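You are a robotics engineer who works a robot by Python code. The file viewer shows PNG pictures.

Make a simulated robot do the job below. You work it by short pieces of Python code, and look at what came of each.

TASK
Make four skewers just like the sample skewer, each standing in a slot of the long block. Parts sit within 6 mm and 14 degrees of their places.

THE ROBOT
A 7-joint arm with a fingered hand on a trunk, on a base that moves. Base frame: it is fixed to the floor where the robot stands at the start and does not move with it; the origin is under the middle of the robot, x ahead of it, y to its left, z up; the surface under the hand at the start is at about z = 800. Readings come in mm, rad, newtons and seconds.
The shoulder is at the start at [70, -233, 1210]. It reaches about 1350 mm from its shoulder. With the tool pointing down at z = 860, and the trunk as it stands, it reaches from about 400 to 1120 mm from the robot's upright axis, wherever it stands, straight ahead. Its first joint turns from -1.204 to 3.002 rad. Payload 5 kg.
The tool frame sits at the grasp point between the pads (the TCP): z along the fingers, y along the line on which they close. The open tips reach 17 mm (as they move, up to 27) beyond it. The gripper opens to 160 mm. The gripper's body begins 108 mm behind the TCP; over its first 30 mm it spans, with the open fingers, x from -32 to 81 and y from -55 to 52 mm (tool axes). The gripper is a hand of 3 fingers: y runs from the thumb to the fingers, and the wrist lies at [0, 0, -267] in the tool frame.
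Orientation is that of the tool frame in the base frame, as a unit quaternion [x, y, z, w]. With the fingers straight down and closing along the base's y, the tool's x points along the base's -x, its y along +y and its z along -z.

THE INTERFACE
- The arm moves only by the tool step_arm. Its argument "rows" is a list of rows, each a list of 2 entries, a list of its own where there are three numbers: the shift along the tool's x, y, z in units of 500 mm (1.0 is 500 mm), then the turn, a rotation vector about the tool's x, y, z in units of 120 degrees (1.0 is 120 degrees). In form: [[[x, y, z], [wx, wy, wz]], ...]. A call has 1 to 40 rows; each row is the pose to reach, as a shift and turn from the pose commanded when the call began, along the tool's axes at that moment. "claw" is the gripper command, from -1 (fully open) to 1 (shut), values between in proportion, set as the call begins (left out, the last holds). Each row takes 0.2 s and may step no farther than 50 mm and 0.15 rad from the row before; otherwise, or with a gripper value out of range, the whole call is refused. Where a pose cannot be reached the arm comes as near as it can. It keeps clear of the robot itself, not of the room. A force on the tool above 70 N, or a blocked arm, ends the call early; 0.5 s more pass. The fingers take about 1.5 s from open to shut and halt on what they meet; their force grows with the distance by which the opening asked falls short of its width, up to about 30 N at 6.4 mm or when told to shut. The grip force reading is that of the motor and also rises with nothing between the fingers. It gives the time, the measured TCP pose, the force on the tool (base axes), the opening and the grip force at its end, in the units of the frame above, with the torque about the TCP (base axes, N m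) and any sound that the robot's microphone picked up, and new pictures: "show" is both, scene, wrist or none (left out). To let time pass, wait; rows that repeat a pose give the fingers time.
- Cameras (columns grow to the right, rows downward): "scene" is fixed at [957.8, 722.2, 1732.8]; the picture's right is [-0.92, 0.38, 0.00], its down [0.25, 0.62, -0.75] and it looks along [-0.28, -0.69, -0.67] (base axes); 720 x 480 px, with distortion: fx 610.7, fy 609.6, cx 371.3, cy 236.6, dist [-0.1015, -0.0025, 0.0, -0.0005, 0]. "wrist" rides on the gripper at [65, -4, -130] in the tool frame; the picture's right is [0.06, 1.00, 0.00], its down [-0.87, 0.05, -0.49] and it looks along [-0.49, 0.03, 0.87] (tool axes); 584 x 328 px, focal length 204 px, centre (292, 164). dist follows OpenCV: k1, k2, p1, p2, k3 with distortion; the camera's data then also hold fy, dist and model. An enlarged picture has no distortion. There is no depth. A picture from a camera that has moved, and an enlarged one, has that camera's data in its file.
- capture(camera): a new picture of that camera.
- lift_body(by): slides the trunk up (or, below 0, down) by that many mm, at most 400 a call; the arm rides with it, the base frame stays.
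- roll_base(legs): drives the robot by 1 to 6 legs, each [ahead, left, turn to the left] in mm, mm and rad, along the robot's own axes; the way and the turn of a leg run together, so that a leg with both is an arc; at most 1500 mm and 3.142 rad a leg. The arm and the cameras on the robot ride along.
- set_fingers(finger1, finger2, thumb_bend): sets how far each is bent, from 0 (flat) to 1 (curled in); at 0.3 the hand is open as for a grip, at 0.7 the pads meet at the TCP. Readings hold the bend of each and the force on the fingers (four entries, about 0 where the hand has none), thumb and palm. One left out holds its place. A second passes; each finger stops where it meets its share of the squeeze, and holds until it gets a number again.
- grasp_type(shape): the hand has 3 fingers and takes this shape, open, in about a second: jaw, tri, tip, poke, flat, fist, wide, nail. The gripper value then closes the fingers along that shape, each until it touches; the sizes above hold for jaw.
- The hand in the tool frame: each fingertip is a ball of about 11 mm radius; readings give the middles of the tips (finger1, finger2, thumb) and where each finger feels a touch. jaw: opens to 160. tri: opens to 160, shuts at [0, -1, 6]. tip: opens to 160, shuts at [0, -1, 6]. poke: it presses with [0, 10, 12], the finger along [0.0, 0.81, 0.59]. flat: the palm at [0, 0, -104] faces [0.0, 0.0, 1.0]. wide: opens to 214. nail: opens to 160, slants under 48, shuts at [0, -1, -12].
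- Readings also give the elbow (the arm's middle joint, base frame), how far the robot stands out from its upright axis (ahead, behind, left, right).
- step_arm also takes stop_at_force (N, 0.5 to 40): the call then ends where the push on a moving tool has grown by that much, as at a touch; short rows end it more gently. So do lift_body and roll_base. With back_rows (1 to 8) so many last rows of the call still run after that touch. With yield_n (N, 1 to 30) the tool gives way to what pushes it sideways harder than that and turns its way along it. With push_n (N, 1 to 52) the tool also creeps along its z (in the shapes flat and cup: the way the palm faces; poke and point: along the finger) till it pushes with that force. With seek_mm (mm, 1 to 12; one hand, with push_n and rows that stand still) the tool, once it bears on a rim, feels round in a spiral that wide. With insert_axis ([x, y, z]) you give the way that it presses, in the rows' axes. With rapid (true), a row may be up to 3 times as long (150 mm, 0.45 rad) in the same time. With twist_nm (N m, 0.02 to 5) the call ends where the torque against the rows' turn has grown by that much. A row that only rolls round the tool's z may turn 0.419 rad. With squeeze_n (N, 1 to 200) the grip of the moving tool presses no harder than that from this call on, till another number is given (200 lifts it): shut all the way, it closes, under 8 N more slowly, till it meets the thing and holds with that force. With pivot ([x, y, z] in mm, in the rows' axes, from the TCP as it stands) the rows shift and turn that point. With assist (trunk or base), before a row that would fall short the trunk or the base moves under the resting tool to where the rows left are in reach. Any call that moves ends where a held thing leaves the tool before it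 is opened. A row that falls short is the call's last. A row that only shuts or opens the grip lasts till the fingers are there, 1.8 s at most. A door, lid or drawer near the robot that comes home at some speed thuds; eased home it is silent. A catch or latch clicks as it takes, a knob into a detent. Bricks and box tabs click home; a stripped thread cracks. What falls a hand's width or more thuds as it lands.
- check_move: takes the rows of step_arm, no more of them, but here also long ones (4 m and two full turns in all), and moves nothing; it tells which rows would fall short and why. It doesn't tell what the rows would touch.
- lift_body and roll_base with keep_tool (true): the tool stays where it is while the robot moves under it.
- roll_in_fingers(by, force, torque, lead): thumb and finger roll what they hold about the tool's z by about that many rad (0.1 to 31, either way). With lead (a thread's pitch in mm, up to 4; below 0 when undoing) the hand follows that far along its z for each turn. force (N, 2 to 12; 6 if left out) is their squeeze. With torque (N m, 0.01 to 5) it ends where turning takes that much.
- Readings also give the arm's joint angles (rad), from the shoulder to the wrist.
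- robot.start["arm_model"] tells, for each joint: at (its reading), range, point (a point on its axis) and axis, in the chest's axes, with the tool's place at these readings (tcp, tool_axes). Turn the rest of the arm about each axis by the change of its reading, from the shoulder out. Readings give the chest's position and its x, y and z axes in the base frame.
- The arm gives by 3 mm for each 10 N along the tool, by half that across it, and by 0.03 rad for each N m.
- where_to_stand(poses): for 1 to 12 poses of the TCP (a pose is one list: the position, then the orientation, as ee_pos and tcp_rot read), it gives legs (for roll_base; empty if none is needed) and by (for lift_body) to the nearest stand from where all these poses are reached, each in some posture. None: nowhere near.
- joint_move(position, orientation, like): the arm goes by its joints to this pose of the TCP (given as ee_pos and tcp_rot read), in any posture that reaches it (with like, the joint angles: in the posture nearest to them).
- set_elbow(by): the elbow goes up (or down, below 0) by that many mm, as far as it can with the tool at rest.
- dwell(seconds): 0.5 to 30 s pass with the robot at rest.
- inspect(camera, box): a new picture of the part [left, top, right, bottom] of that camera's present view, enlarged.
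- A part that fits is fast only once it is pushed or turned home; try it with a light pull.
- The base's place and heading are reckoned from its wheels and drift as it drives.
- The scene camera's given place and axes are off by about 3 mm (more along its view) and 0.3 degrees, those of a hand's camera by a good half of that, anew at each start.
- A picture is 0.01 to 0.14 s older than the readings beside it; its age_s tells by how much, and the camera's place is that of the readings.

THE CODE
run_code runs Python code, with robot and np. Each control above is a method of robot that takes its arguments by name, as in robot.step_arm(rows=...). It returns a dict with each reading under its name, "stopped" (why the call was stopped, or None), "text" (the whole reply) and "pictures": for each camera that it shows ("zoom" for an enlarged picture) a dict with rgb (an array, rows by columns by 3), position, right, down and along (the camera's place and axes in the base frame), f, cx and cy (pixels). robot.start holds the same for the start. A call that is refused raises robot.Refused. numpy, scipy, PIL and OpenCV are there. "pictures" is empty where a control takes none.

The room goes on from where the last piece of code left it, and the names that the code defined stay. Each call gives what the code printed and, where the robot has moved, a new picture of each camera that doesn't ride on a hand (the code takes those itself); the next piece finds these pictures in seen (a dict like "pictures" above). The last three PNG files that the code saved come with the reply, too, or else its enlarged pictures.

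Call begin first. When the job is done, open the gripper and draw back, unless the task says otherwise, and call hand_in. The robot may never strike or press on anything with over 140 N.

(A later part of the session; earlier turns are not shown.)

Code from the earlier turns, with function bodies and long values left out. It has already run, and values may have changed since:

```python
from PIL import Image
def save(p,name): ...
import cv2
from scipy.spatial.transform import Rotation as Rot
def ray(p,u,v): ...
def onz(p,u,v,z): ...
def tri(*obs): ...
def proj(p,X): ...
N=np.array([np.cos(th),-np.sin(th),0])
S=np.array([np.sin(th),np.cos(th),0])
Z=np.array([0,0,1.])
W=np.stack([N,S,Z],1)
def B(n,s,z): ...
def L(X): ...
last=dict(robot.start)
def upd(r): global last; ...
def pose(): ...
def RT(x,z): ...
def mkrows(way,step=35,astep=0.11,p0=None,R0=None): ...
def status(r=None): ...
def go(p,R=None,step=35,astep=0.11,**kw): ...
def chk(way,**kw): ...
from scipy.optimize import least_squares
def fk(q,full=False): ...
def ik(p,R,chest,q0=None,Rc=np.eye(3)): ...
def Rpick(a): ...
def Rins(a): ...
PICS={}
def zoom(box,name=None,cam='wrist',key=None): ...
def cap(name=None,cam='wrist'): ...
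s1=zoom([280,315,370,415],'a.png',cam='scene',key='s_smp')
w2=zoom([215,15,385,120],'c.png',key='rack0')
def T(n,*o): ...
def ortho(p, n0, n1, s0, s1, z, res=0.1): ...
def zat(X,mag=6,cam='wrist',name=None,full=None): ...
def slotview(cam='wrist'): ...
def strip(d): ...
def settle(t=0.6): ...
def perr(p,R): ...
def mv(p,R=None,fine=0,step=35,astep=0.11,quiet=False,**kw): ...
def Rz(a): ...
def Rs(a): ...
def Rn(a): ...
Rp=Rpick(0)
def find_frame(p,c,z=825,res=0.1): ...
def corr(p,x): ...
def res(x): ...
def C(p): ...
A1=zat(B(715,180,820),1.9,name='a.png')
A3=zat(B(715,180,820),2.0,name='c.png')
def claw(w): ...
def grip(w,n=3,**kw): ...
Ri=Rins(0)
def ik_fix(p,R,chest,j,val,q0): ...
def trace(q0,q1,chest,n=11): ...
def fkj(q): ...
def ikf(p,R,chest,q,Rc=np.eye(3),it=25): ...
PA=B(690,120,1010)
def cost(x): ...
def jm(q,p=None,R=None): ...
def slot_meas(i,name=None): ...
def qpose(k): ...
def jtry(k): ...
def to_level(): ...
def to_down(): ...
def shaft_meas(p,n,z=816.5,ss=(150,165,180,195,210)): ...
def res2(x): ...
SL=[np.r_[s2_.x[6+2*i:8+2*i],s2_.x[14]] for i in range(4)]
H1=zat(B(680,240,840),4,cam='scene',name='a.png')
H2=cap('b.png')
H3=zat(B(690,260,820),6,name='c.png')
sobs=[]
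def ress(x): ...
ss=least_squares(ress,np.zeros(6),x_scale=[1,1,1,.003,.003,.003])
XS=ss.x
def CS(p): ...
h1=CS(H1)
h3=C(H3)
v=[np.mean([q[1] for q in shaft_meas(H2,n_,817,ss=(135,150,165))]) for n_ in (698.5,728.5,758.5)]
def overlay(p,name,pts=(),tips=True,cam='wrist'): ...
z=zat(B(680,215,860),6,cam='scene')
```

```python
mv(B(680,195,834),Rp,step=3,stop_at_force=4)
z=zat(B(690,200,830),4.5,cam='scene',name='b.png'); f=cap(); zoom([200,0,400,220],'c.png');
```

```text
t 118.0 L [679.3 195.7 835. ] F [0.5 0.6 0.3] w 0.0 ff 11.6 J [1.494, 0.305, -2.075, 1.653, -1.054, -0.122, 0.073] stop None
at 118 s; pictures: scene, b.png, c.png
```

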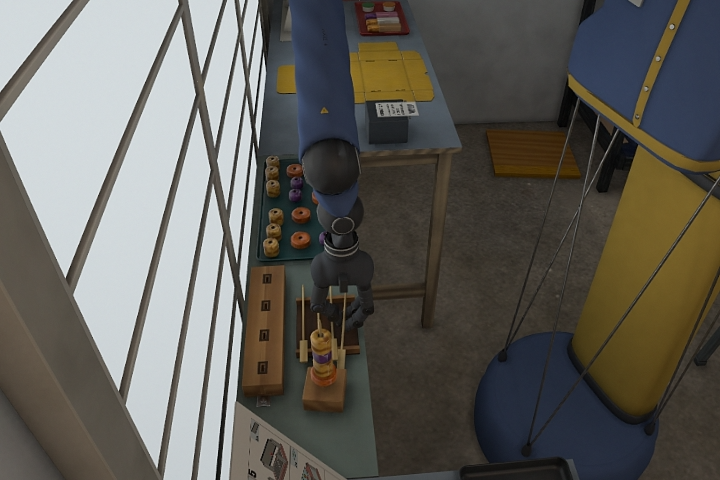

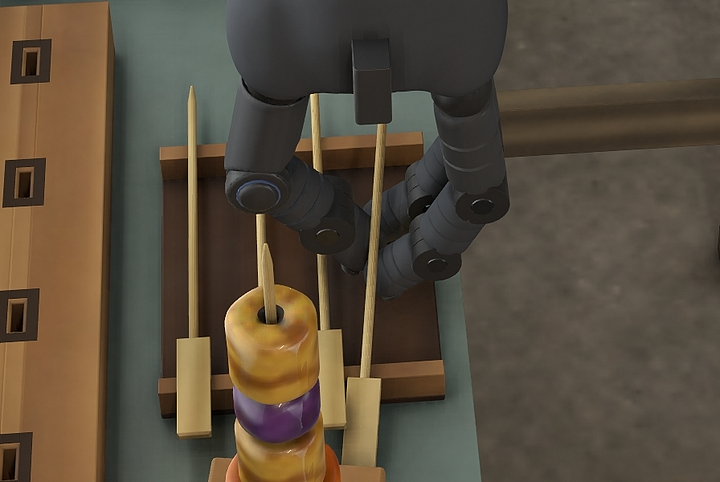

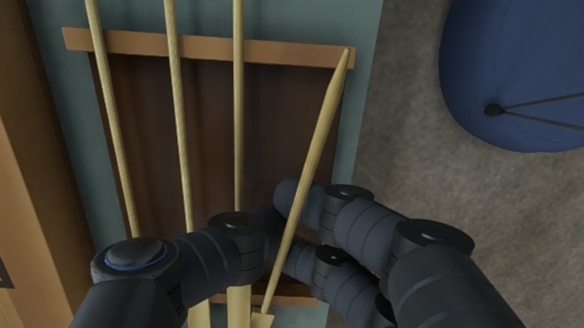

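```python
mv(B(677,190,826),Rp,step=3,stop_at_force=3)
mv(B(675,162,826),Rp,step=4,stop_at_force=3)
z=zat(B(690,200,830),4.5,cam='scene',name='b.png'); f=cap(); zoom([200,20,400,240],'c.png');
```

```text
t 119.7 L [677.2 188.5 825.7] F [ 0.1  0.3 -0.3] w 0.0 ff 11.9 J [1.482, 0.314, -2.079, 1.648, -1.045, -0.124, 0.059] stop None
t 122.1 L [675.  162.4 826.6] F [0.1 0.3 0. ] w 0.0 ff 11.5 J [1.487, 0.358, -2.098, 1.695, -1.019, -0.152, 0.054] stop None
at 122 s; pictures: scene, b.png, c.png
```

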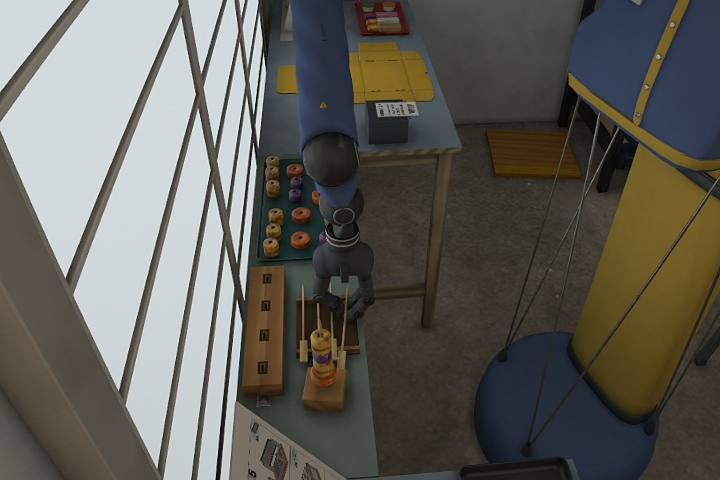

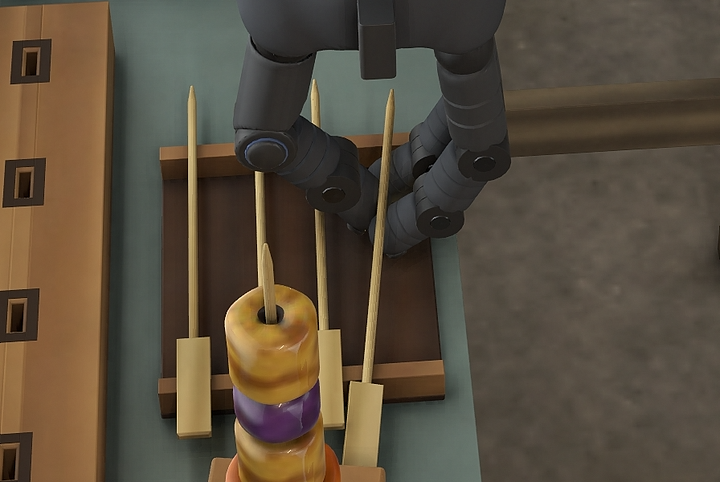

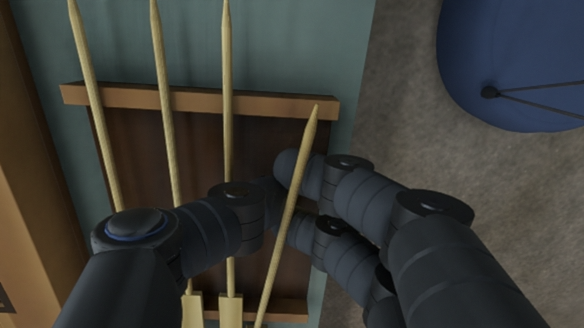

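```python
mv(B(673.5,162,826),Rp,step=3)
grip(3,4); grip(8,4); status()
zoom([200,20,400,240],'a.png')
p,R=pose(); mv(p+Z*14,Rp,step=4,stop_at_force=3); 
z=zat(B(690,200,830),4.5,cam='scene',name='b.png'); zoom([200,20,400,240],'c.png');
```

```text
t 123.2 L [673.6 163.  827.2] F [-0.3  0.4  0.2] w 0.0 ff 11.7 J [1.487, 0.353, -2.1, 1.695, -1.026, -0.148, 0.051] stop None
w 0.0 ff 12.1 [[15.4, 4.2, 5.3], [-14.5, 4.7, 4.4], [-0.4, -5.9, 3.7]] [0.1, 0.0, 0.1, 0.1, 0.0, 0.0] None
w 7.8 ff 0.1 [[14.7, 14.0, 5.4], [-14.4, 14.3, 5.6], [0.0, -15.9, 5.3]] [0.1, 0.1, 0.0, 0.0, 0.0, 0.0] None
t 125.8 L [673.6 163.  827.2] F [-0.3 -0.6  0.4] w 7.8 ff 0.1 J [1.487, 0.353, -2.1, 1.695, -1.026, -0.148, 0.051] stop None
t 127.7 L [673.8 162.2 840.2] F [ 0.3 -0.7  0.3] w 7.8 ff 0.0 J [1.503, 0.36, -2.091, 1.712, -1.042, -0.141, 0.061] stop None
at 128 s; pictures: scene, a.png, b.png, c.png
```

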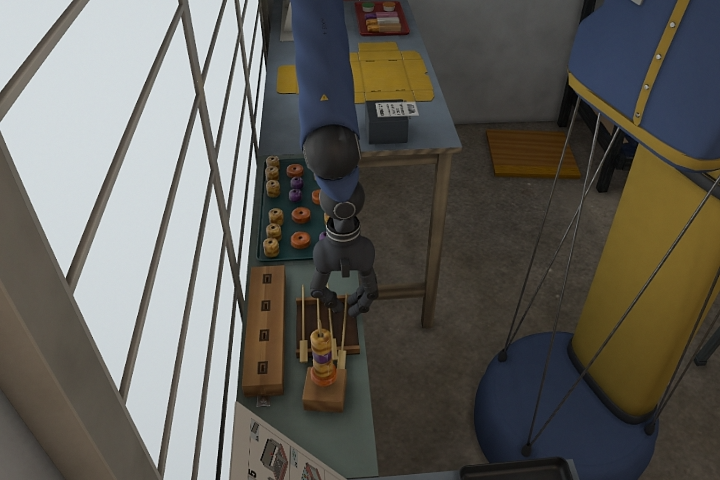

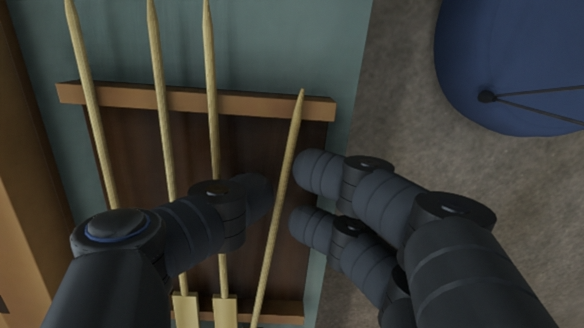

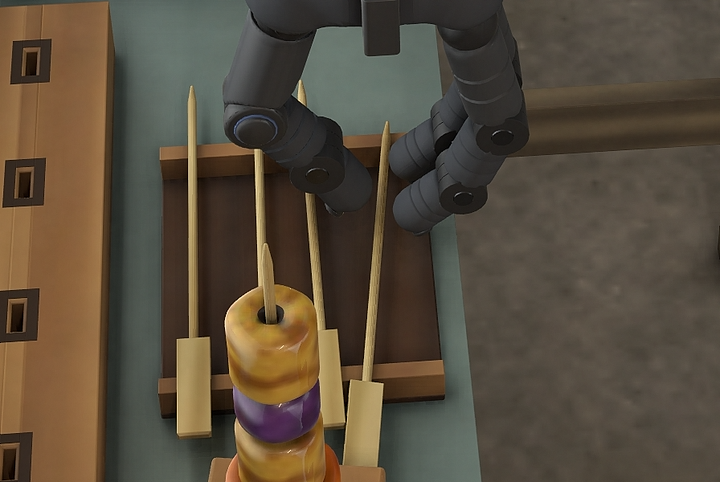

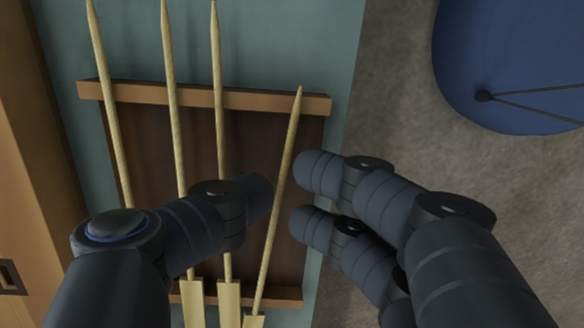

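```python
mv(B(690,150,930),Rp)
ims=[];ims2=[]
for sh in ('tri','tip','nail'):
    r=upd(robot.grasp_type(shape=sh)); print(sh,r['fingertips'],r['width'])
    grip(30,6); grip(14,4); grip(6,4,squeeze_n=5)
    P0,R0=pose()
    z=zat(P0+Z*25,6,cam='scene'); ims.append(z['rgb'][:,120:600])
    z=zat(P0,2.5); ims2.append(z['rgb'][:,52:532])
    grip(0,4)
Image.fromarray(np.vstack([np.hstack(ims),np.hstack(ims2)]).astype(np.uint8)).save('a.png')
```

```text
t 129.4 L [689.1 149.3 929.3] F [-0.7 -0.  -0.3] w 7.8 ff 0.1 J [1.623, 0.415, -2.047, 1.805, -1.117, -0.059, 0.101] stop None
tri [[15.2, 86.9, 8.5], [-14.8, 87.4, 7.7], [0.0, -88.3, 6.0]] 150.0
w 29.1 ff 0.1 [[15.0, 25.4, 7.2], [-14.5, 24.8, 7.1], [0.1, -27.9, 4.8]] [0.0, 0.1, 0.0, 0.0, 0.1, 0.0] None
w 13.8 ff 0.2 [[15.2, 17.9, 5.7], [-15.5, 16.4, 7.1], [0.6, -18.2, 4.7]] [0.1, 0.0, 0.0, 0.0, 0.1, 0.0] None
w 5.9 ff 0.0 [[14.7, 12.2, 6.9], [-14.7, 13.8, 6.4], [-0.1, -14.3, 5.9]] [0.0, 0.0, 0.0, 0.0, 0.0, 0.0] None
w 0.2 ff 4.9 [[14.5, 6.1, 5.7], [-14.4, 5.0, 4.5], [0.5, -7.0, 3.9]] [0.0, 0.1, 0.0, 0.0, 0.0, 0.1] None
tip [[14.8, 84.4, 9.4], [-15.4, 87.5, 8.2], [0.2, -85.8, 7.7]] 160.0
w 29.2 ff 0.0 [[15.1, 24.9, 6.4], [-15.3, 25.3, 5.8], [0.4, -26.8, 4.8]] [0.1, 0.0, 0.0, 0.0, 0.1, 0.0] None
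w 13.7 ff 0.0 [[15.4, 16.5, 6.3], [-15.1, 16.9, 6.4], [0.3, -15.2, 4.4]] [0.0, 0.1, 0.1, 0.1, 0.0, 0.0] None
w 5.5 ff 0.0 [[14.9, 13.1, 6.3], [-14.6, 13.9, 6.1], [0.0, -15.2, 5.6]] [0.1, 0.0, 0.0, 0.0, 0.0, 0.0] None
w 0.0 ff 5.1 [[14.7, 6.7, 6.1], [-14.4, 7.5, 5.9], [0.7, -7.0, 4.7]] [0.0, 0.1, 0.1, 0.0, 0.0, 0.1] None
nail [[15.2, 88.1, 8.2], [-14.8, 87.0, 8.1], [0.2, -86.9, 7.1]] 159.8
w 30.7 ff 0.1 [[15.0, 25.7, -12.1], [-14.8, 25.7, -12.5], [-0.1, -26.4, -13.0]] [0.0, 0.1, 0.0, 0.0, 0.0, 0.1] None
w 13.8 ff 0.1 [[15.6, 17.0, -11.9], [-15.0, 17.1, -10.7], [0.2, -18.8, -13.8]] [0.0, 0.0, 0.0, 0.0, 0.0, 0.1] None
w 5.4 ff 0.1 [[15.6, 13.9, -11.2], [-15.1, 13.3, -11.2], [0.7, -15.4, -12.8]] [0.0, 0.0, 0.0, 0.0, 0.0, 0.0] None
w 0.1 ff 5.0 [[14.9, 6.0, -12.8], [-15.3, 7.0, -12.8], [-0.4, -8.3, -15.0]] [0.0, 0.0, 0.0, 0.0, 0.0, 0.1] None
at 157 s; pictures: scene, a.png
```

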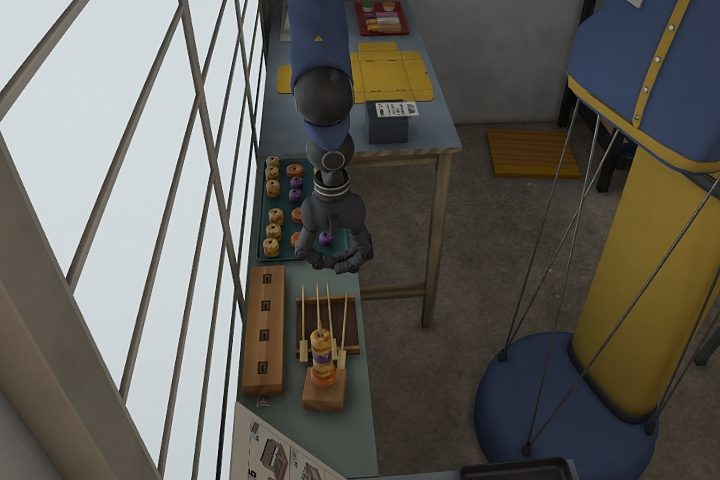

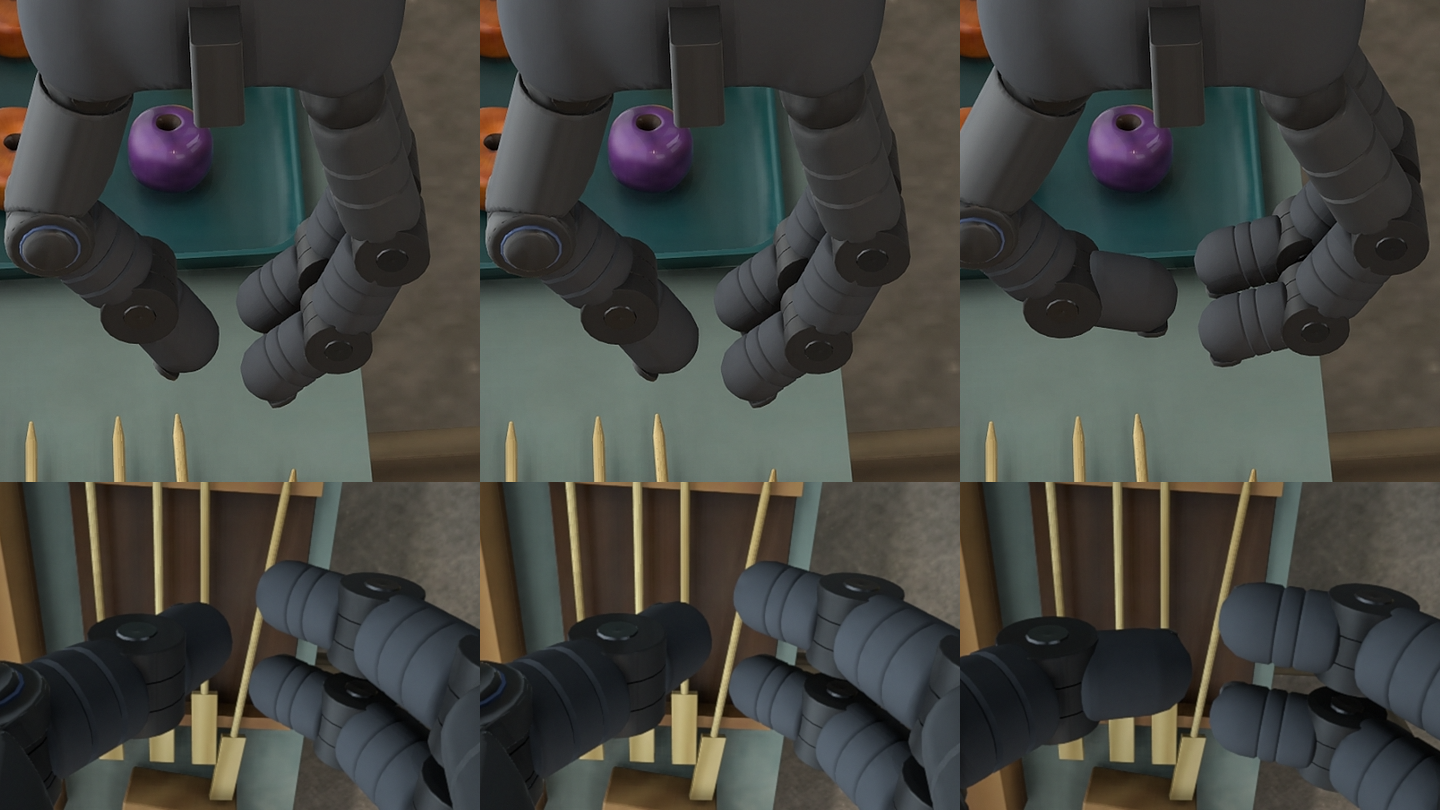

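```python
r=upd(robot.grasp_type(shape='jaw')); grip(60,6)
mv(B(715,215,880),Rp)
Wz=zat(B(720,258,819),3.2); Sz=zat(B(720,255,819),6,cam='scene')
K0=zat(B(715,180,819),1.7,name='b.png')
ims=[ortho(q,660,780,215,315,819,0.125) for q in (C(Wz),CS(Sz))]
Image.fromarray(np.hstack(ims)).save('a.png')
print(L(C(Wz)['position']),L(CS(Sz)['position']))
```

```text
w 59.1 ff 0.0 [[14.4, 39.6, 6.0], [-15.6, 39.8, 6.2], [-0.4, -41.7, 5.0]] [0.0, 0.1, 0.0, 0.0, 0.1, 0.0] None
t 163.3 L [716.7 216.7 879.7] F [ 0.7 -0.1  0.4] w 59.1 ff 0.0 J [1.546, 0.29, -2.044, 1.599, -1.093, -0.04, 0.042] stop None
[ 722.45082943  151.18448423 1009.04291288] [ 696.57462313  965.27843592 1726.95540375]
at 163 s; pictures: scene, b.png, a.png
```

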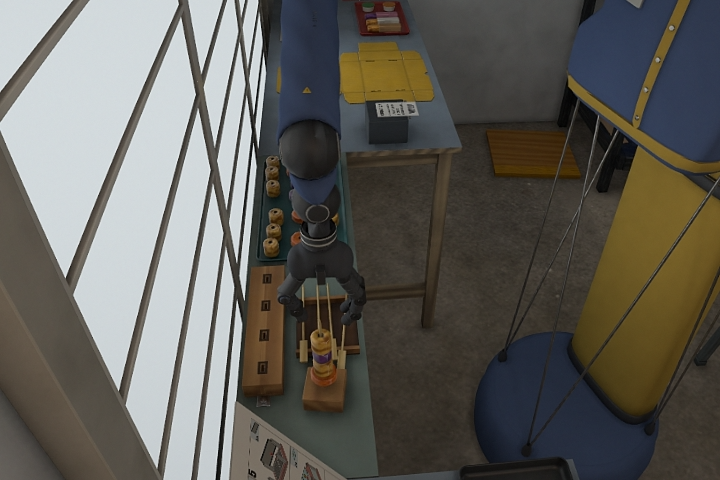

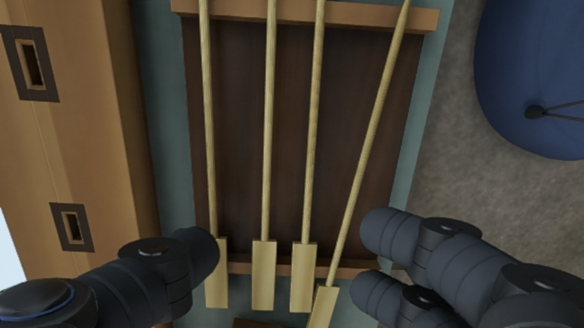

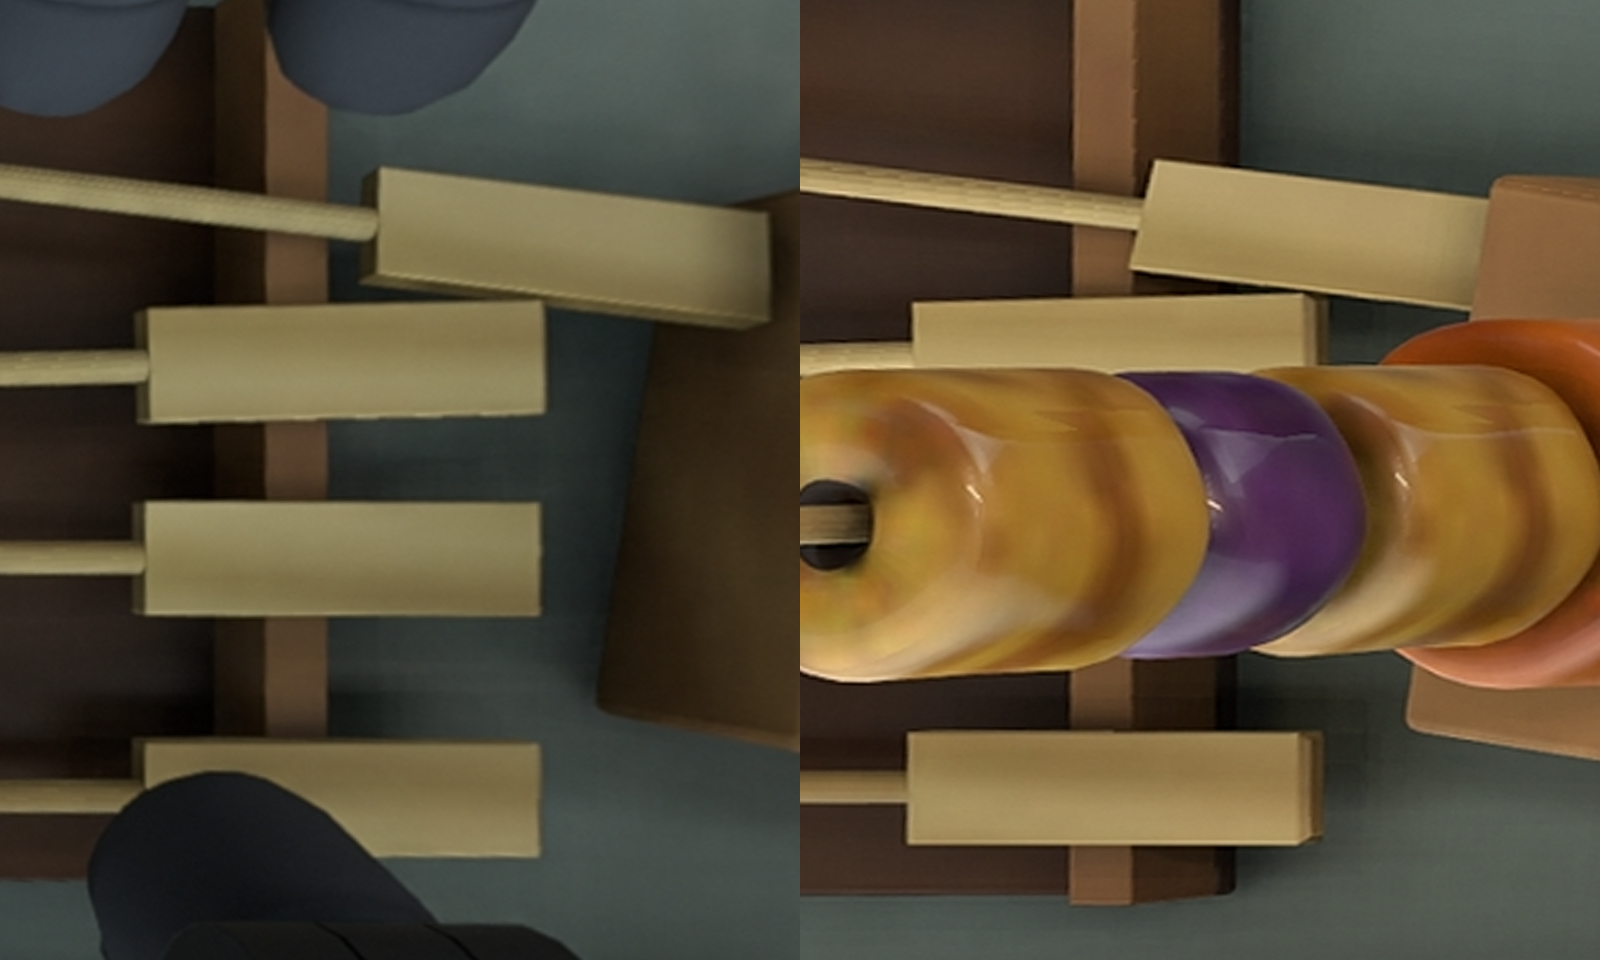

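```python
ZS=820.5
def shaft_line(p,n0,k,ss,z=ZS):
    pts=[]
    for s_ in ss:
        n=n0+k*(s_-190)
        im=ortho(C(p),n-6,n+6,s_-1.5,s_+1.5,z,0.05).astype(float)
        pr=(im[...,0]+im[...,1]-im[...,2]).mean(1)
        m=pr>(pr.max()*0.35+pr.min()*0.65); i=np.where(m)[0]
        w_=(i[-1]-i[0])*0.05
        if 3.3<w_<4.8: pts.append((s_,n-6+(i[0]+i[-1])/2*0.05))
    pts=np.array(pts); k,n0=np.polyfit(pts[:,0]-190,pts[:,1],1)
    print('line n190=%.2f k=%.4f npts=%d res=%.2f'%(n0,k,len(pts),np.abs(n0+k*(pts[:,0]-190)-pts[:,1]).max())); return n0,k
ss=np.arange(135,226,10)
n3,k3=shaft_line(K0,676,0.12,ss); n2,k2=shaft_line(K0,707,-0.03,ss); shaft_line(K0,730,0,ss); shaft_line(K0,760,0,ss)
def Rk(k): return RT(-(S+k*N),-Z)
grip(7,6,squeeze_n=4)
sg=186
mv(B(n3+k3*(sg-190)-0.7,sg,843),Rk(k3),fine=2)
G=zat(B(n3,sg,ZS),2.5); overlay(G,'a.png'); shaft_line(G,n3,k3,np.arange(135,236,10)); print(last['fingertips'],last['width'])
```

```text
line n190=680.04 k=0.1193 npts=10 res=0.08
line n190=707.04 k=-0.0214 npts=10 res=0.03
line n190=729.86 k=0.0034 npts=10 res=0.05
line n190=759.49 k=0.0024 npts=10 res=0.05
w 6.4 ff 0.1 [[14.3, 14.5, 6.0], [-15.2, 13.6, 6.7], [0.5, -15.4, 4.6]] [0.1, 0.0, 0.1, 0.0, 0.1, 0.0] None
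t 168.8 L [678.1 186.2 844.9] F [ 0.1  0.1 -0.2] w 6.4 ff 0.0 J [1.506, 0.332, -2.059, 1.682, -1.07, -0.115, 0.187] stop None
line n190=678.36 k=0.1163 npts=10 res=0.10
[[14.3, 14.5, 6.0], [-15.2, 13.6, 6.7], [0.5, -15.4, 4.6]] 6.4
at 169 s; pictures: scene, a.png
```

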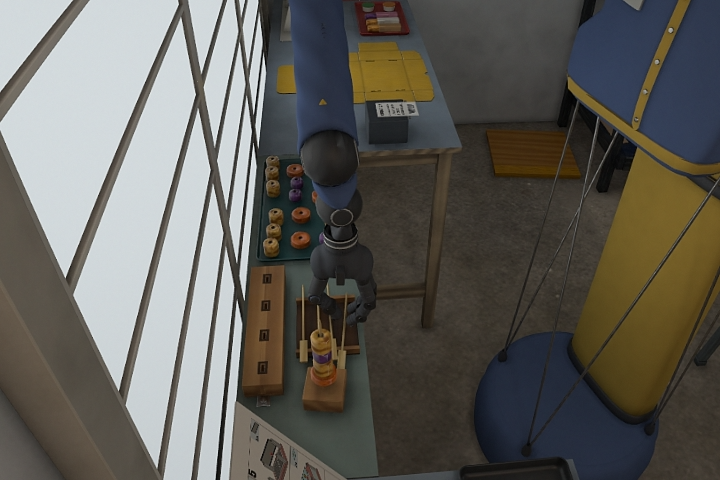

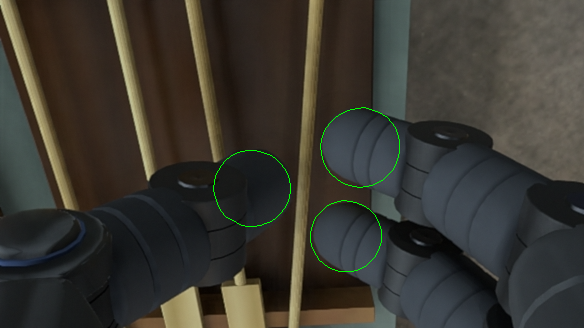

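```python
def servo_shaft(n0,k,sg,z,ss=None):
    G=zat(B(n0,sg,ZS),2.5)
    n0,k=shaft_line(G,n0,k,np.arange(sg-50,sg+36,7) if ss is None else ss)
    ft=np.array(last['fingertips']); yc=((ft[0,1]+ft[1,1])/2+ft[2,1])/2
    mv(B(n0+k*(sg-190)+yc,sg,z),Rk(k),step=4,stop_at_force=3)
    return n0,k
n3,k3=servo_shaft(678.4,k3,sg,834)
n3,k3=servo_shaft(n3,k3,sg,826)
G=zat(B(n3,sg,ZS),3); overlay(G,'a.png'); shaft_line(G,n3,k3,np.arange(135,236,10)); print(last['finger forces'])
z=zat(B(680,190,825),6,cam='scene'); overlay(z,'b.png',cam='scene')
```

```text
line n190=678.36 k=0.1151 npts=13 res=0.14
t 170.4 L [676.  185.8 832.8] F [-0.6  0.   0.4] w 6.4 ff 0.0 J [1.492, 0.326, -2.065, 1.676, -1.061, -0.133, 0.185] stop None
Traceback (most recent call last):
  File "code44", line 9, in <module>
    n3,k3=servo_shaft(n3,k3,sg,826)
          ~~~~~~~~~~~^^^^^^^^^^^^^^
  File "code44", line 4, in servo_shaft
    n0,k=shaft_line(G,n0,k,np.arange(sg-50,sg+36,7) if ss is None else ss)
         ~~~~~~~~~~^^^^^^^^^^^^^^^^^^^^^^^^^^^^^^^^^^^^^^^^^^^^^^^^^^^^^^^
  File "code43", line 10, in shaft_line
    w_=(i[-1]-i[0])*0.05
        ~^^^^
IndexError: index -1 is out of bounds for axis 0 with size 0
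at 170 s; pictures: scene, 321_zoom.png, 325_zoom.png
```

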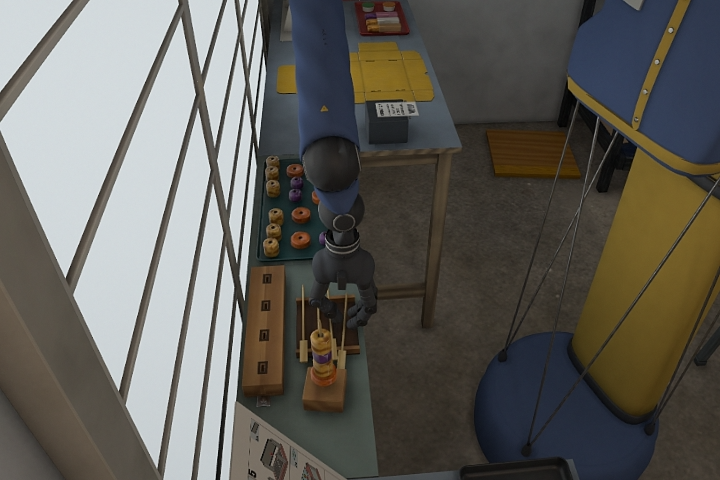

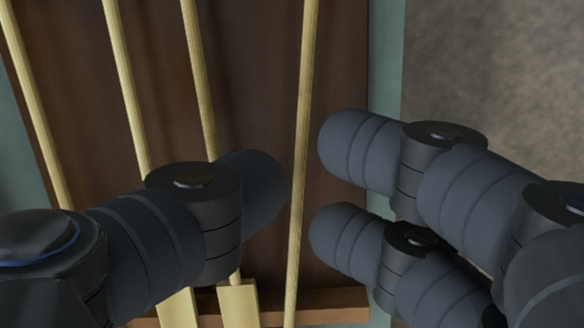

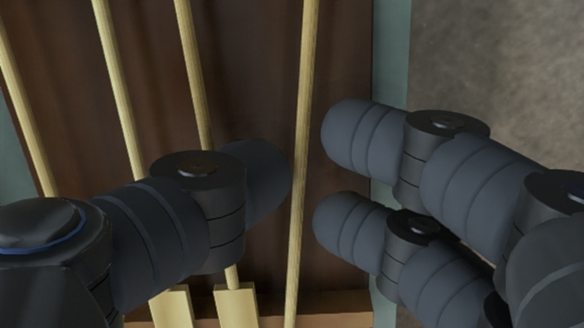

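```python
def shaft_line(p,n0,k,ss,z=ZS):
    pts=[]
    for s_ in ss:
        n=n0+k*(s_-190)
        im=ortho(C(p),n-6,n+6,s_-1.5,s_+1.5,z,0.05).astype(float)
        if (im.sum(2)==0).any(): continue
        pr=(im[...,0]+im[...,1]-im[...,2]).mean(1)
        m=pr>(pr.max()*0.35+pr.min()*0.65); i=np.where(m)[0]
        if len(i)==0: continue
        w_=(i[-1]-i[0])*0.05
        if 3.5<w_<4.7: pts.append((s_,n-6+(i[0]+i[-1])/2*0.05))
    pts=np.array(pts); k,n0=np.polyfit(pts[:,0]-190,pts[:,1],1)
    print('line n190=%.2f k=%.4f npts=%d res=%.2f'%(n0,k,len(pts),np.abs(n0+k*(pts[:,0]-190)-pts[:,1]).max())); return n0,k
n3,k3=servo_shaft(n3,k3,sg,826.3)
G=zat(B(n3,sg,ZS),3); overlay(G,'a.png'); shaft_line(G,n3,k3,np.arange(135,236,10)); print(last['finger forces'])
z=zat(B(680,190,825),6,cam='scene'); overlay(z,'b.png',cam='scene')
```

```text
line n190=678.24 k=0.1179 npts=12 res=0.14
t 171.8 L [678.3 186.2 827.8] F [-0.1  0.7 -0.4] w 6.4 ff 0.0 J [1.484, 0.323, -2.066, 1.663, -1.056, -0.134, 0.178] stop None
line n190=678.46 k=0.1149 npts=9 res=0.09
[0.0, 0.1, 0.1, 0.0, 0.1, 0.0]
at 172 s; pictures: scene, a.png, b.png
```

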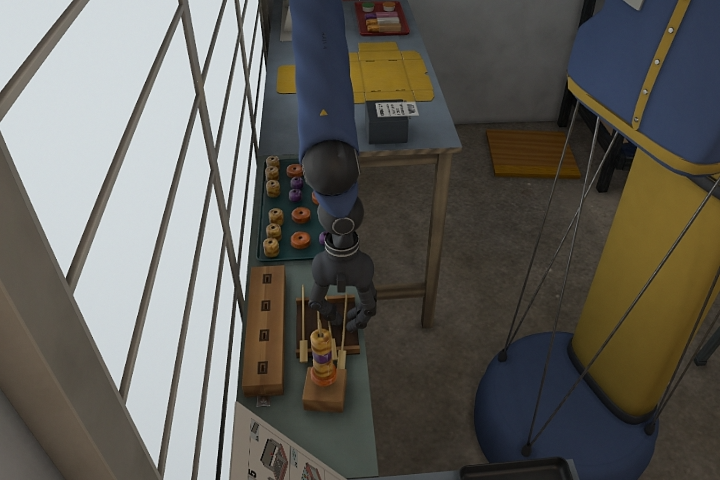

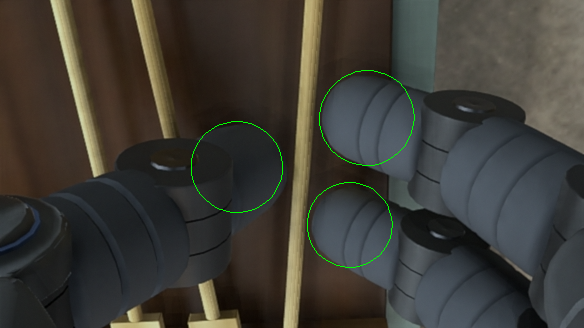

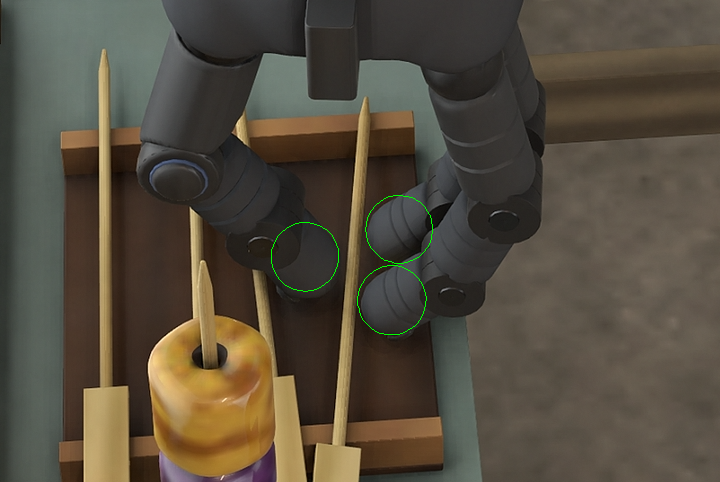

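```python
def rel(d,n=1,rv=(0,0,0),st=True,**kw):
    P0,R0=pose(); d=R0.T@(W@np.array(d,float))/500; w=R0.T@(W@np.array(rv,float))/np.radians(120)
    r=upd(robot.step_arm(rows=[[list(map(float,d*(i+1)/n)),list(map(float,w*(i+1)/n))] for i in range(n)],**kw))
    if r['stopped']: print('STOP',r['stopped'][:90])
    elif st: settle(0.5)
    status(); return r
rel([-0.5,0,-1.5])
r=grip(2.5,5,squeeze_n=4); print(r['text'])
G=zat(B(n3,sg,ZS),3); overlay(G,'a.png')
```

```text
t 172.7 L [678.1 186.6 824.9] F [-0.   0.4  0.6] w 6.4 ff 0.1 J [1.482, 0.323, -2.068, 1.662, -1.054, -0.136, 0.176] stop None
w 0.1 ff 4.1 [[14.9, 10.9, 7.0], [-15.1, 11.0, 7.1], [-0.2, -10.8, 5.0]] [2.5, 2.6, 0.0, 0.1, 5.0, 0.1] None
time_s: 174.3
ee_pos: [703.1, -25.2, 824.8]
tcp_rot: [-0.544, 0.839, 0.0, 0.0]
ft_force: [-0.3, 0.7, 0.5]
mean force: [0.03, 0.11, 0.23]
wrist_torque: [0.01, -0.01, 0.0]
width: 0.1
finger_force: 4.1
shape: jaw
bend: [0.69, 0.7, 0.7]
finger forces: [2.5, 2.6, 0.0, 0.1, 5.0, 0.1]
fingertips: [[14.9, 10.9, 7.0], [-15.1, 11.0, 7.1], [-0.2, -10.8, 5.0]]
touch: [[14.9, 2.0, 5.3], [-15.4, 1.8, 4.4], [-0.6, -1.3, 5.0]]
joint angles: [1.482, 0.323, -2.068, 1.662, -1.056, -0.136, 0.176]
elbow: [609.2, -380.6, 1398.3]
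joints allow a turn about the tool's z of: [2.967, -3.316]
trunk travel left (down, up): [-858.0, 82.0]
robot x, y, heading: [-1.6, -2.7, 0.003]
stands out: [780.0, 280.0, 280.0, 475.0]
chest position: [7.5, -2.9, 1468.8]
chest axes: [[1.0, 0.0, -0.0051], [0.0, 1.0, 0.0026], [0.0051, -0.0026, 1.0]]
at 174 s; pictures: scene, a.png
```

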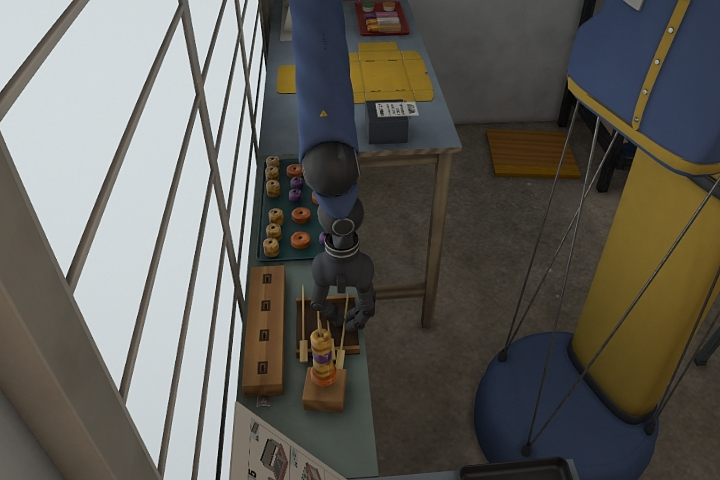

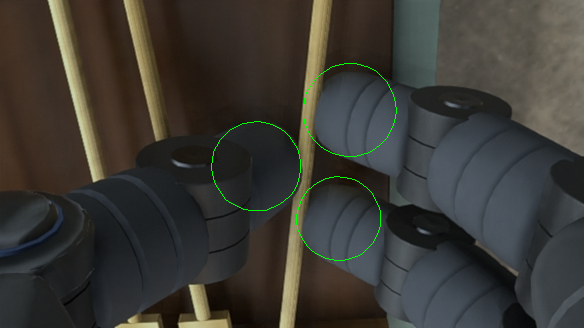

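```python
def tch(): print('   w',last['width'],'ff',last['finger_force'],last['finger forces'],'touch',last.get('touch'))
rel([-1,-6,5],n=3); tch()
rel([0,0,20],n=4); tch()
settle(3); tch()
P0,R0=pose()
G=zat(P0+R0@[-50,0,5],2,name='a.png')
z=zat(P0,4.5,cam='scene',name='b.png')
```

```text
t 175.9 L [675.2 178.6 829.9] F [-0.2 -0.3 -0.7] w 0.1 ff 3.8 J [1.489, 0.337, -2.066, 1.682, -1.059, -0.14, 0.182] stop None
   w 0.1 ff 3.8 [2.3, 2.6, 0.0, 0.0, 5.0, 0.0] touch [[15.7, 2.4, 4.6], [-14.7, 1.2, 5.2], [0.4, -0.6, 5.5]]
t 177.4 L [674.9 179.3 850.2] F [ 0.5 -0.3 -0.6] w 0.1 ff 3.8 J [1.508, 0.346, -2.051, 1.707, -1.08, -0.129, 0.195] stop None
   w 0.1 ff 3.8 [2.5, 2.4, 0.0, 0.1, 5.1, 0.1] touch [[15.3, 2.7, 5.2], [-14.8, 2.2, 5.2], [-0.6, -1.3, 5.0]]
   w 0.1 ff 4.1 [2.5, 2.5, 0.1, 0.0, 5.1, 0.1] touch [[15.0, 3.0, 4.9], [-14.4, 1.9, 5.3], [-0.1, -1.8, 5.0]]
at 180 s; pictures: scene, a.png, b.png
```

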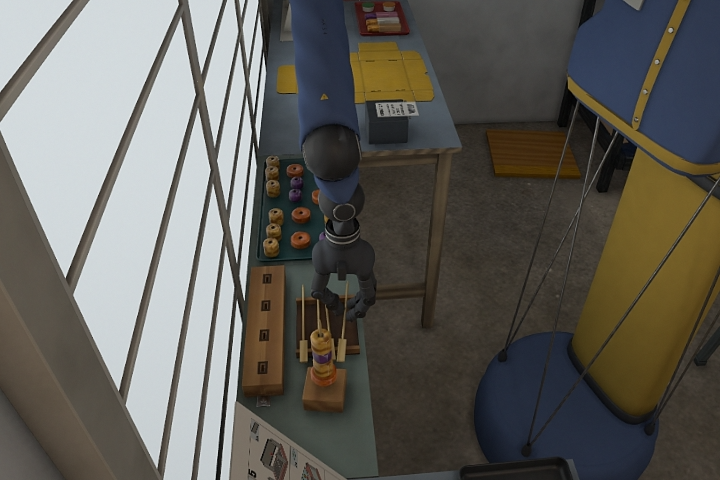

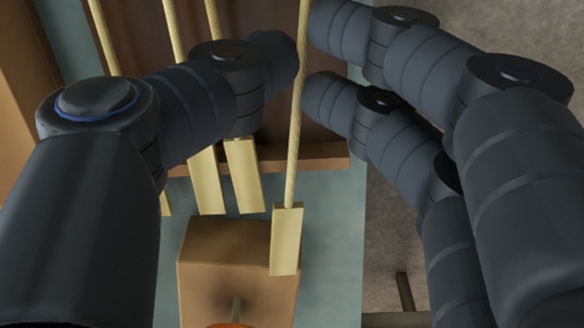

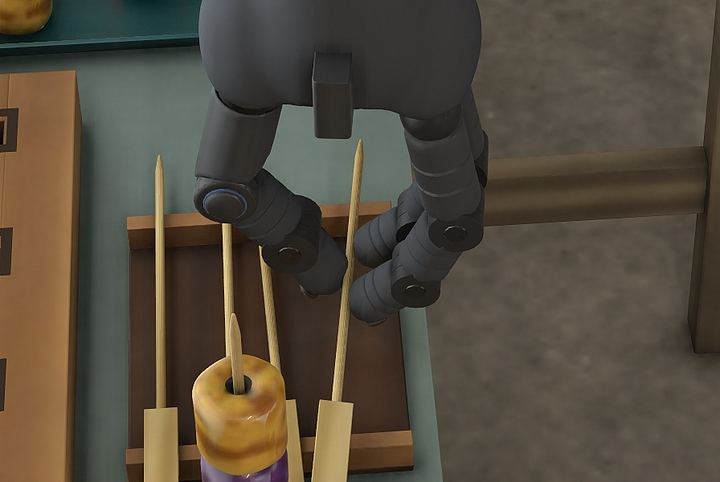

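```python
mv(B(675,165,900),step=15); mv(PA,Rp,step=25); tch()
to_level(); tch()
mv(B(800,149.5,985),Ri,step=25,fine=1); tch()
P0,R0=pose()
Wz=zat(P0+R0@[-80,0,5],2.5,name='a.png')
Sz=zat(P0+R0@[-40,0,5],4,cam='scene',name='b.png')
```

```text
t 182.2 L [676.6 164.9 900.2] F [ 0.4 -0.5  0.6] w 0.1 ff 4.2 J [1.573, 0.386, -2.032, 1.782, -1.121, -0.099, 0.225] stop None
t 184.3 L [ 689.3  120.  1009.3] F [-0.1 -0.6  0.3] w 0.1 ff 4.4 J [1.702, 0.49, -1.99, 1.901, -1.201, -0.012, 0.12] stop None
   w 0.1 ff 4.4 [2.4, 2.6, 0.0, 0.1, 5.1, 0.0] touch [[15.0, 3.0, 4.6], [-15.1, 2.1, 4.7], [0.3, -2.4, 4.2]]
t 187.0 L [ 662.3  142.2 1039.2] F [ 0.2 -0.6  0.3] w 0.1 ff 3.4 J [1.351, 0.953, -1.71, 2.049, -0.595, 0.044, 0.421] stop None
t 190.6 L [ 655.  150. 1050.] F [ 1.1  0.5 -0.3] w 0.1 ff 4.0 J [0.684, 1.047, -1.286, 2.098, -0.04, 0.024, 0.686] stop None
t 192.6 L [ 663.9  148.3 1046.8] F [ 0.5 -0.6  0.6] w 0.1 ff 3.7 J [0.377, 0.958, -1.108, 2.089, 0.243, 0.0, 0.84] stop None
t 200.6 L [ 719.8  120.1 1008.2] F [-0.5  0.2  0.5] w 0.1 ff 4.0 J [-0.014, 0.15, -0.78, 1.946, 1.122, -0.201, 1.386] stop None
   w 0.1 ff 4.0 [2.4, 2.5, 0.0, 0.0, 5.0, 0.1] touch [[15.1, 2.4, 5.4], [-15.0, 2.6, 4.5], [-1.4, -1.3, 5.6]]
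t 205.0 L [799.3 151.1 985.4] F [-0.1  0.5 -0.3] w 0.1 ff 4.2 J [0.099, 0.117, -0.742, 1.765, 1.066, -0.223, 1.478] stop None
   w 0.1 ff 4.2 [2.5, 2.5, 0.0, 0.0, 4.9, 0.0] touch [[14.6, 3.0, 5.4], [-14.5, 1.9, 5.0], [-0.1, -0.7, 4.9]]
at 205 s; pictures: scene, a.png, b.png
```

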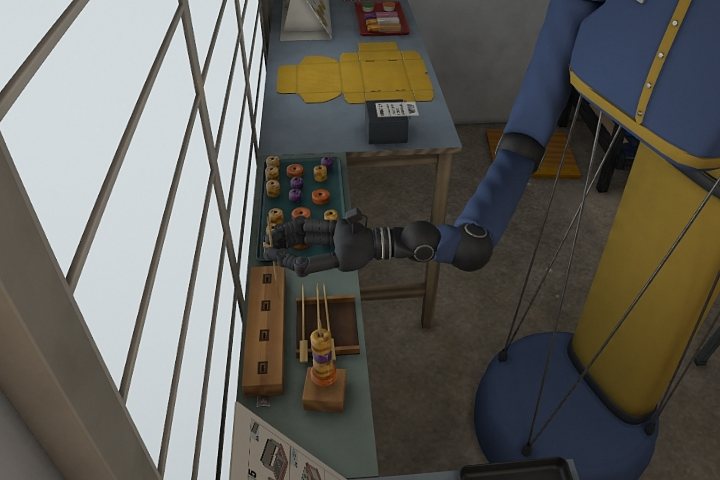

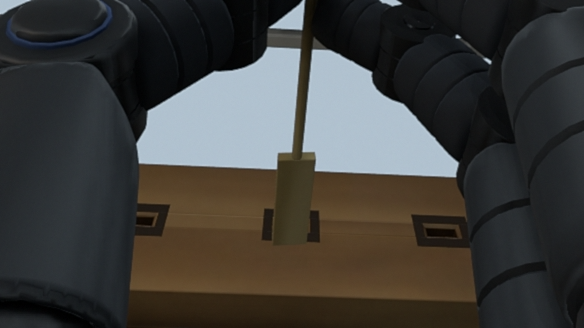

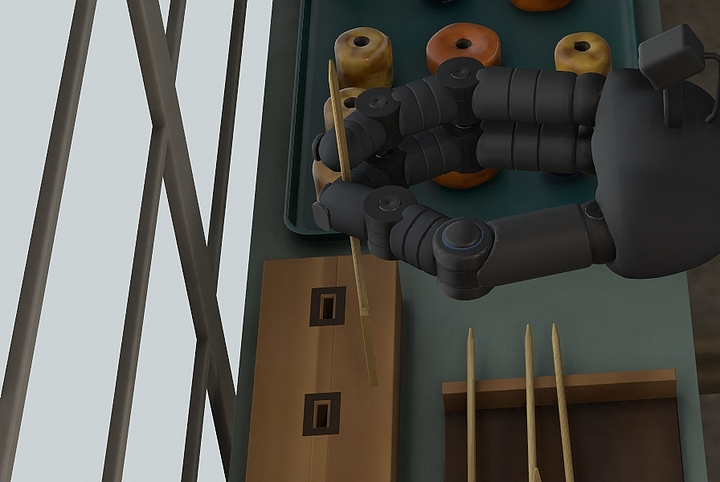

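```python
Wp=zat(P0+R0@[-100,0,5],6); Sp=zat(P0+R0@[-85,0,5],6,cam='scene'); Wt=zat(P0+R0@[40,0,5],2)
def big(p,name,box,k=3,gain=1.0):
    im=np.clip(p['rgb'][box[1]:box[3],box[0]:box[2]].astype(float)*gain,0,255).astype(np.uint8)
    Image.fromarray(cv2.resize(im,None,fx=k,fy=k,interpolation=cv2.INTER_CUBIC)).save(name)
big(Wp,'a.png',[192,20,392,310],3,1.8); big(Sp,'b.png',[260,150,460,420],3,1.3); save(Wt,'c.png')
```

```text
at 205 s; pictures: a.png, b.png, c.png
```

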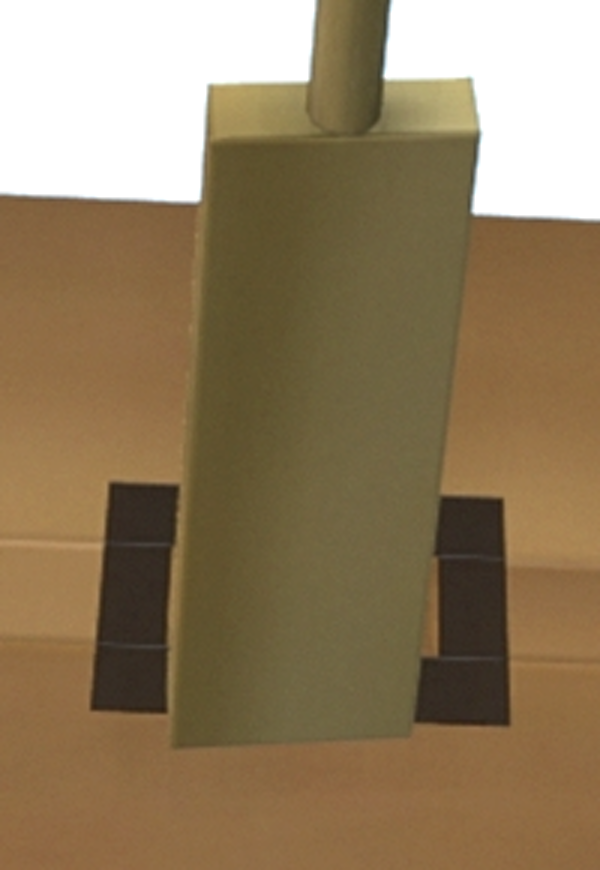

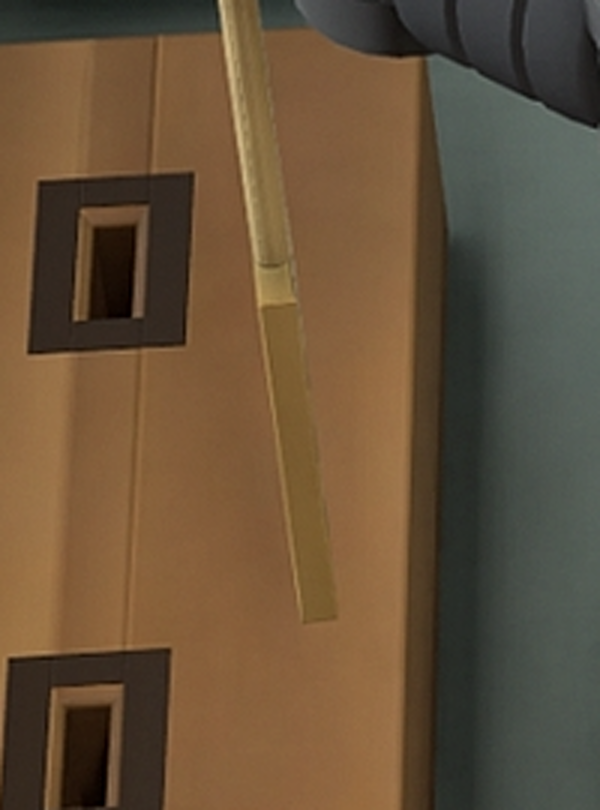

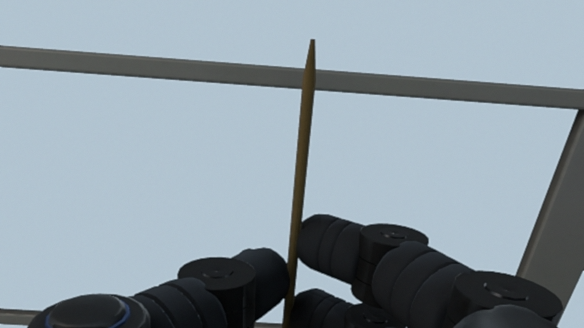

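```python
def ub(box,k,u,v): return (box[0]+(u+0.5)/k-0.5,box[1]+(v+0.5)/k-0.5)
def fit_skewer(obs,x0):
    def f(x):
        R=Rot.from_rotvec(x[3:6]).as_matrix(); out=[]
        for q,loc,uv in obs:
            loc=np.array(loc,float); loc[2]*= x[6]/50 if loc[2]==50 else 1
            X=W@(x[:3]+R@loc); out+=list((proj(q,X)-uv)/q['f']*np.linalg.norm(X-q['position'])*(1 if q['position'][2]<1500 else 0.4))
        return np.array(out)
    s=least_squares(f,np.r_[x0,0,0,0,50],x_scale=[1,1,1,.01,.01,.01,1])
    print('end',s.x[:3].round(2),'rot deg (n,s,z)',np.degrees(s.x[3:6]).round(2),'len',s.x[6].round(1),'res',np.abs(s.fun).max().round(2))
    return W@s.x[:3],W@Rot.from_rotvec(s.x[3:6]).as_matrix()
bw,bs=[192,20],[260,150]
wq,sq=C(Wp),CS(Sp)
obs=[(wq,(-2,7,50),ub(bw,3,212,142)),(wq,(-2,-7,50),ub(bw,3,479,134)),(wq,(2,7,50),ub(bw,3,208,86)),(wq,(2,-7,50),ub(bw,3,472,79)),(wq,(-2,7,0),ub(bw,3,174,747)),(wq,(-2,-7,0),ub(bw,3,411,735)),(C(Wt),(0,0,200),(313,39)),
(sq,(2,7,50),ub(bs,3,261,306)),(sq,(-2,7,50),ub(bs,3,297,304)),(sq,(2,7,0),ub(bs,3,303,623)),(sq,(-2,7,0),ub(bs,3,338,620)),(CS(Sz),(0,0,200),(331,60))]
E,RE=fit_skewer(obs,[803,151,861])
P0,R0=pose(); e_t=R0.T@(E-P0); Re_t=R0.T@RE; print(e_t.round(2),Re_t.round(3)); print('at grip',(e_t+Re_t[:,2]*(-e_t[0])/Re_t[0,2]).round(2))
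```

```text
end [805.55 152.15 860.4 ] rot deg (n,s,z) [ 0.53 -1.54  8.58] len 50.5 res 1.09
[-124.99   -1.45    6.34] [[ 0.029  0.01   1.   ]
 [-0.149 -0.989  0.014]
 [ 0.988 -0.149 -0.027]]
at grip [0.   0.34 2.96]
at 205 s; pictures: none, as the robot has not moved
```

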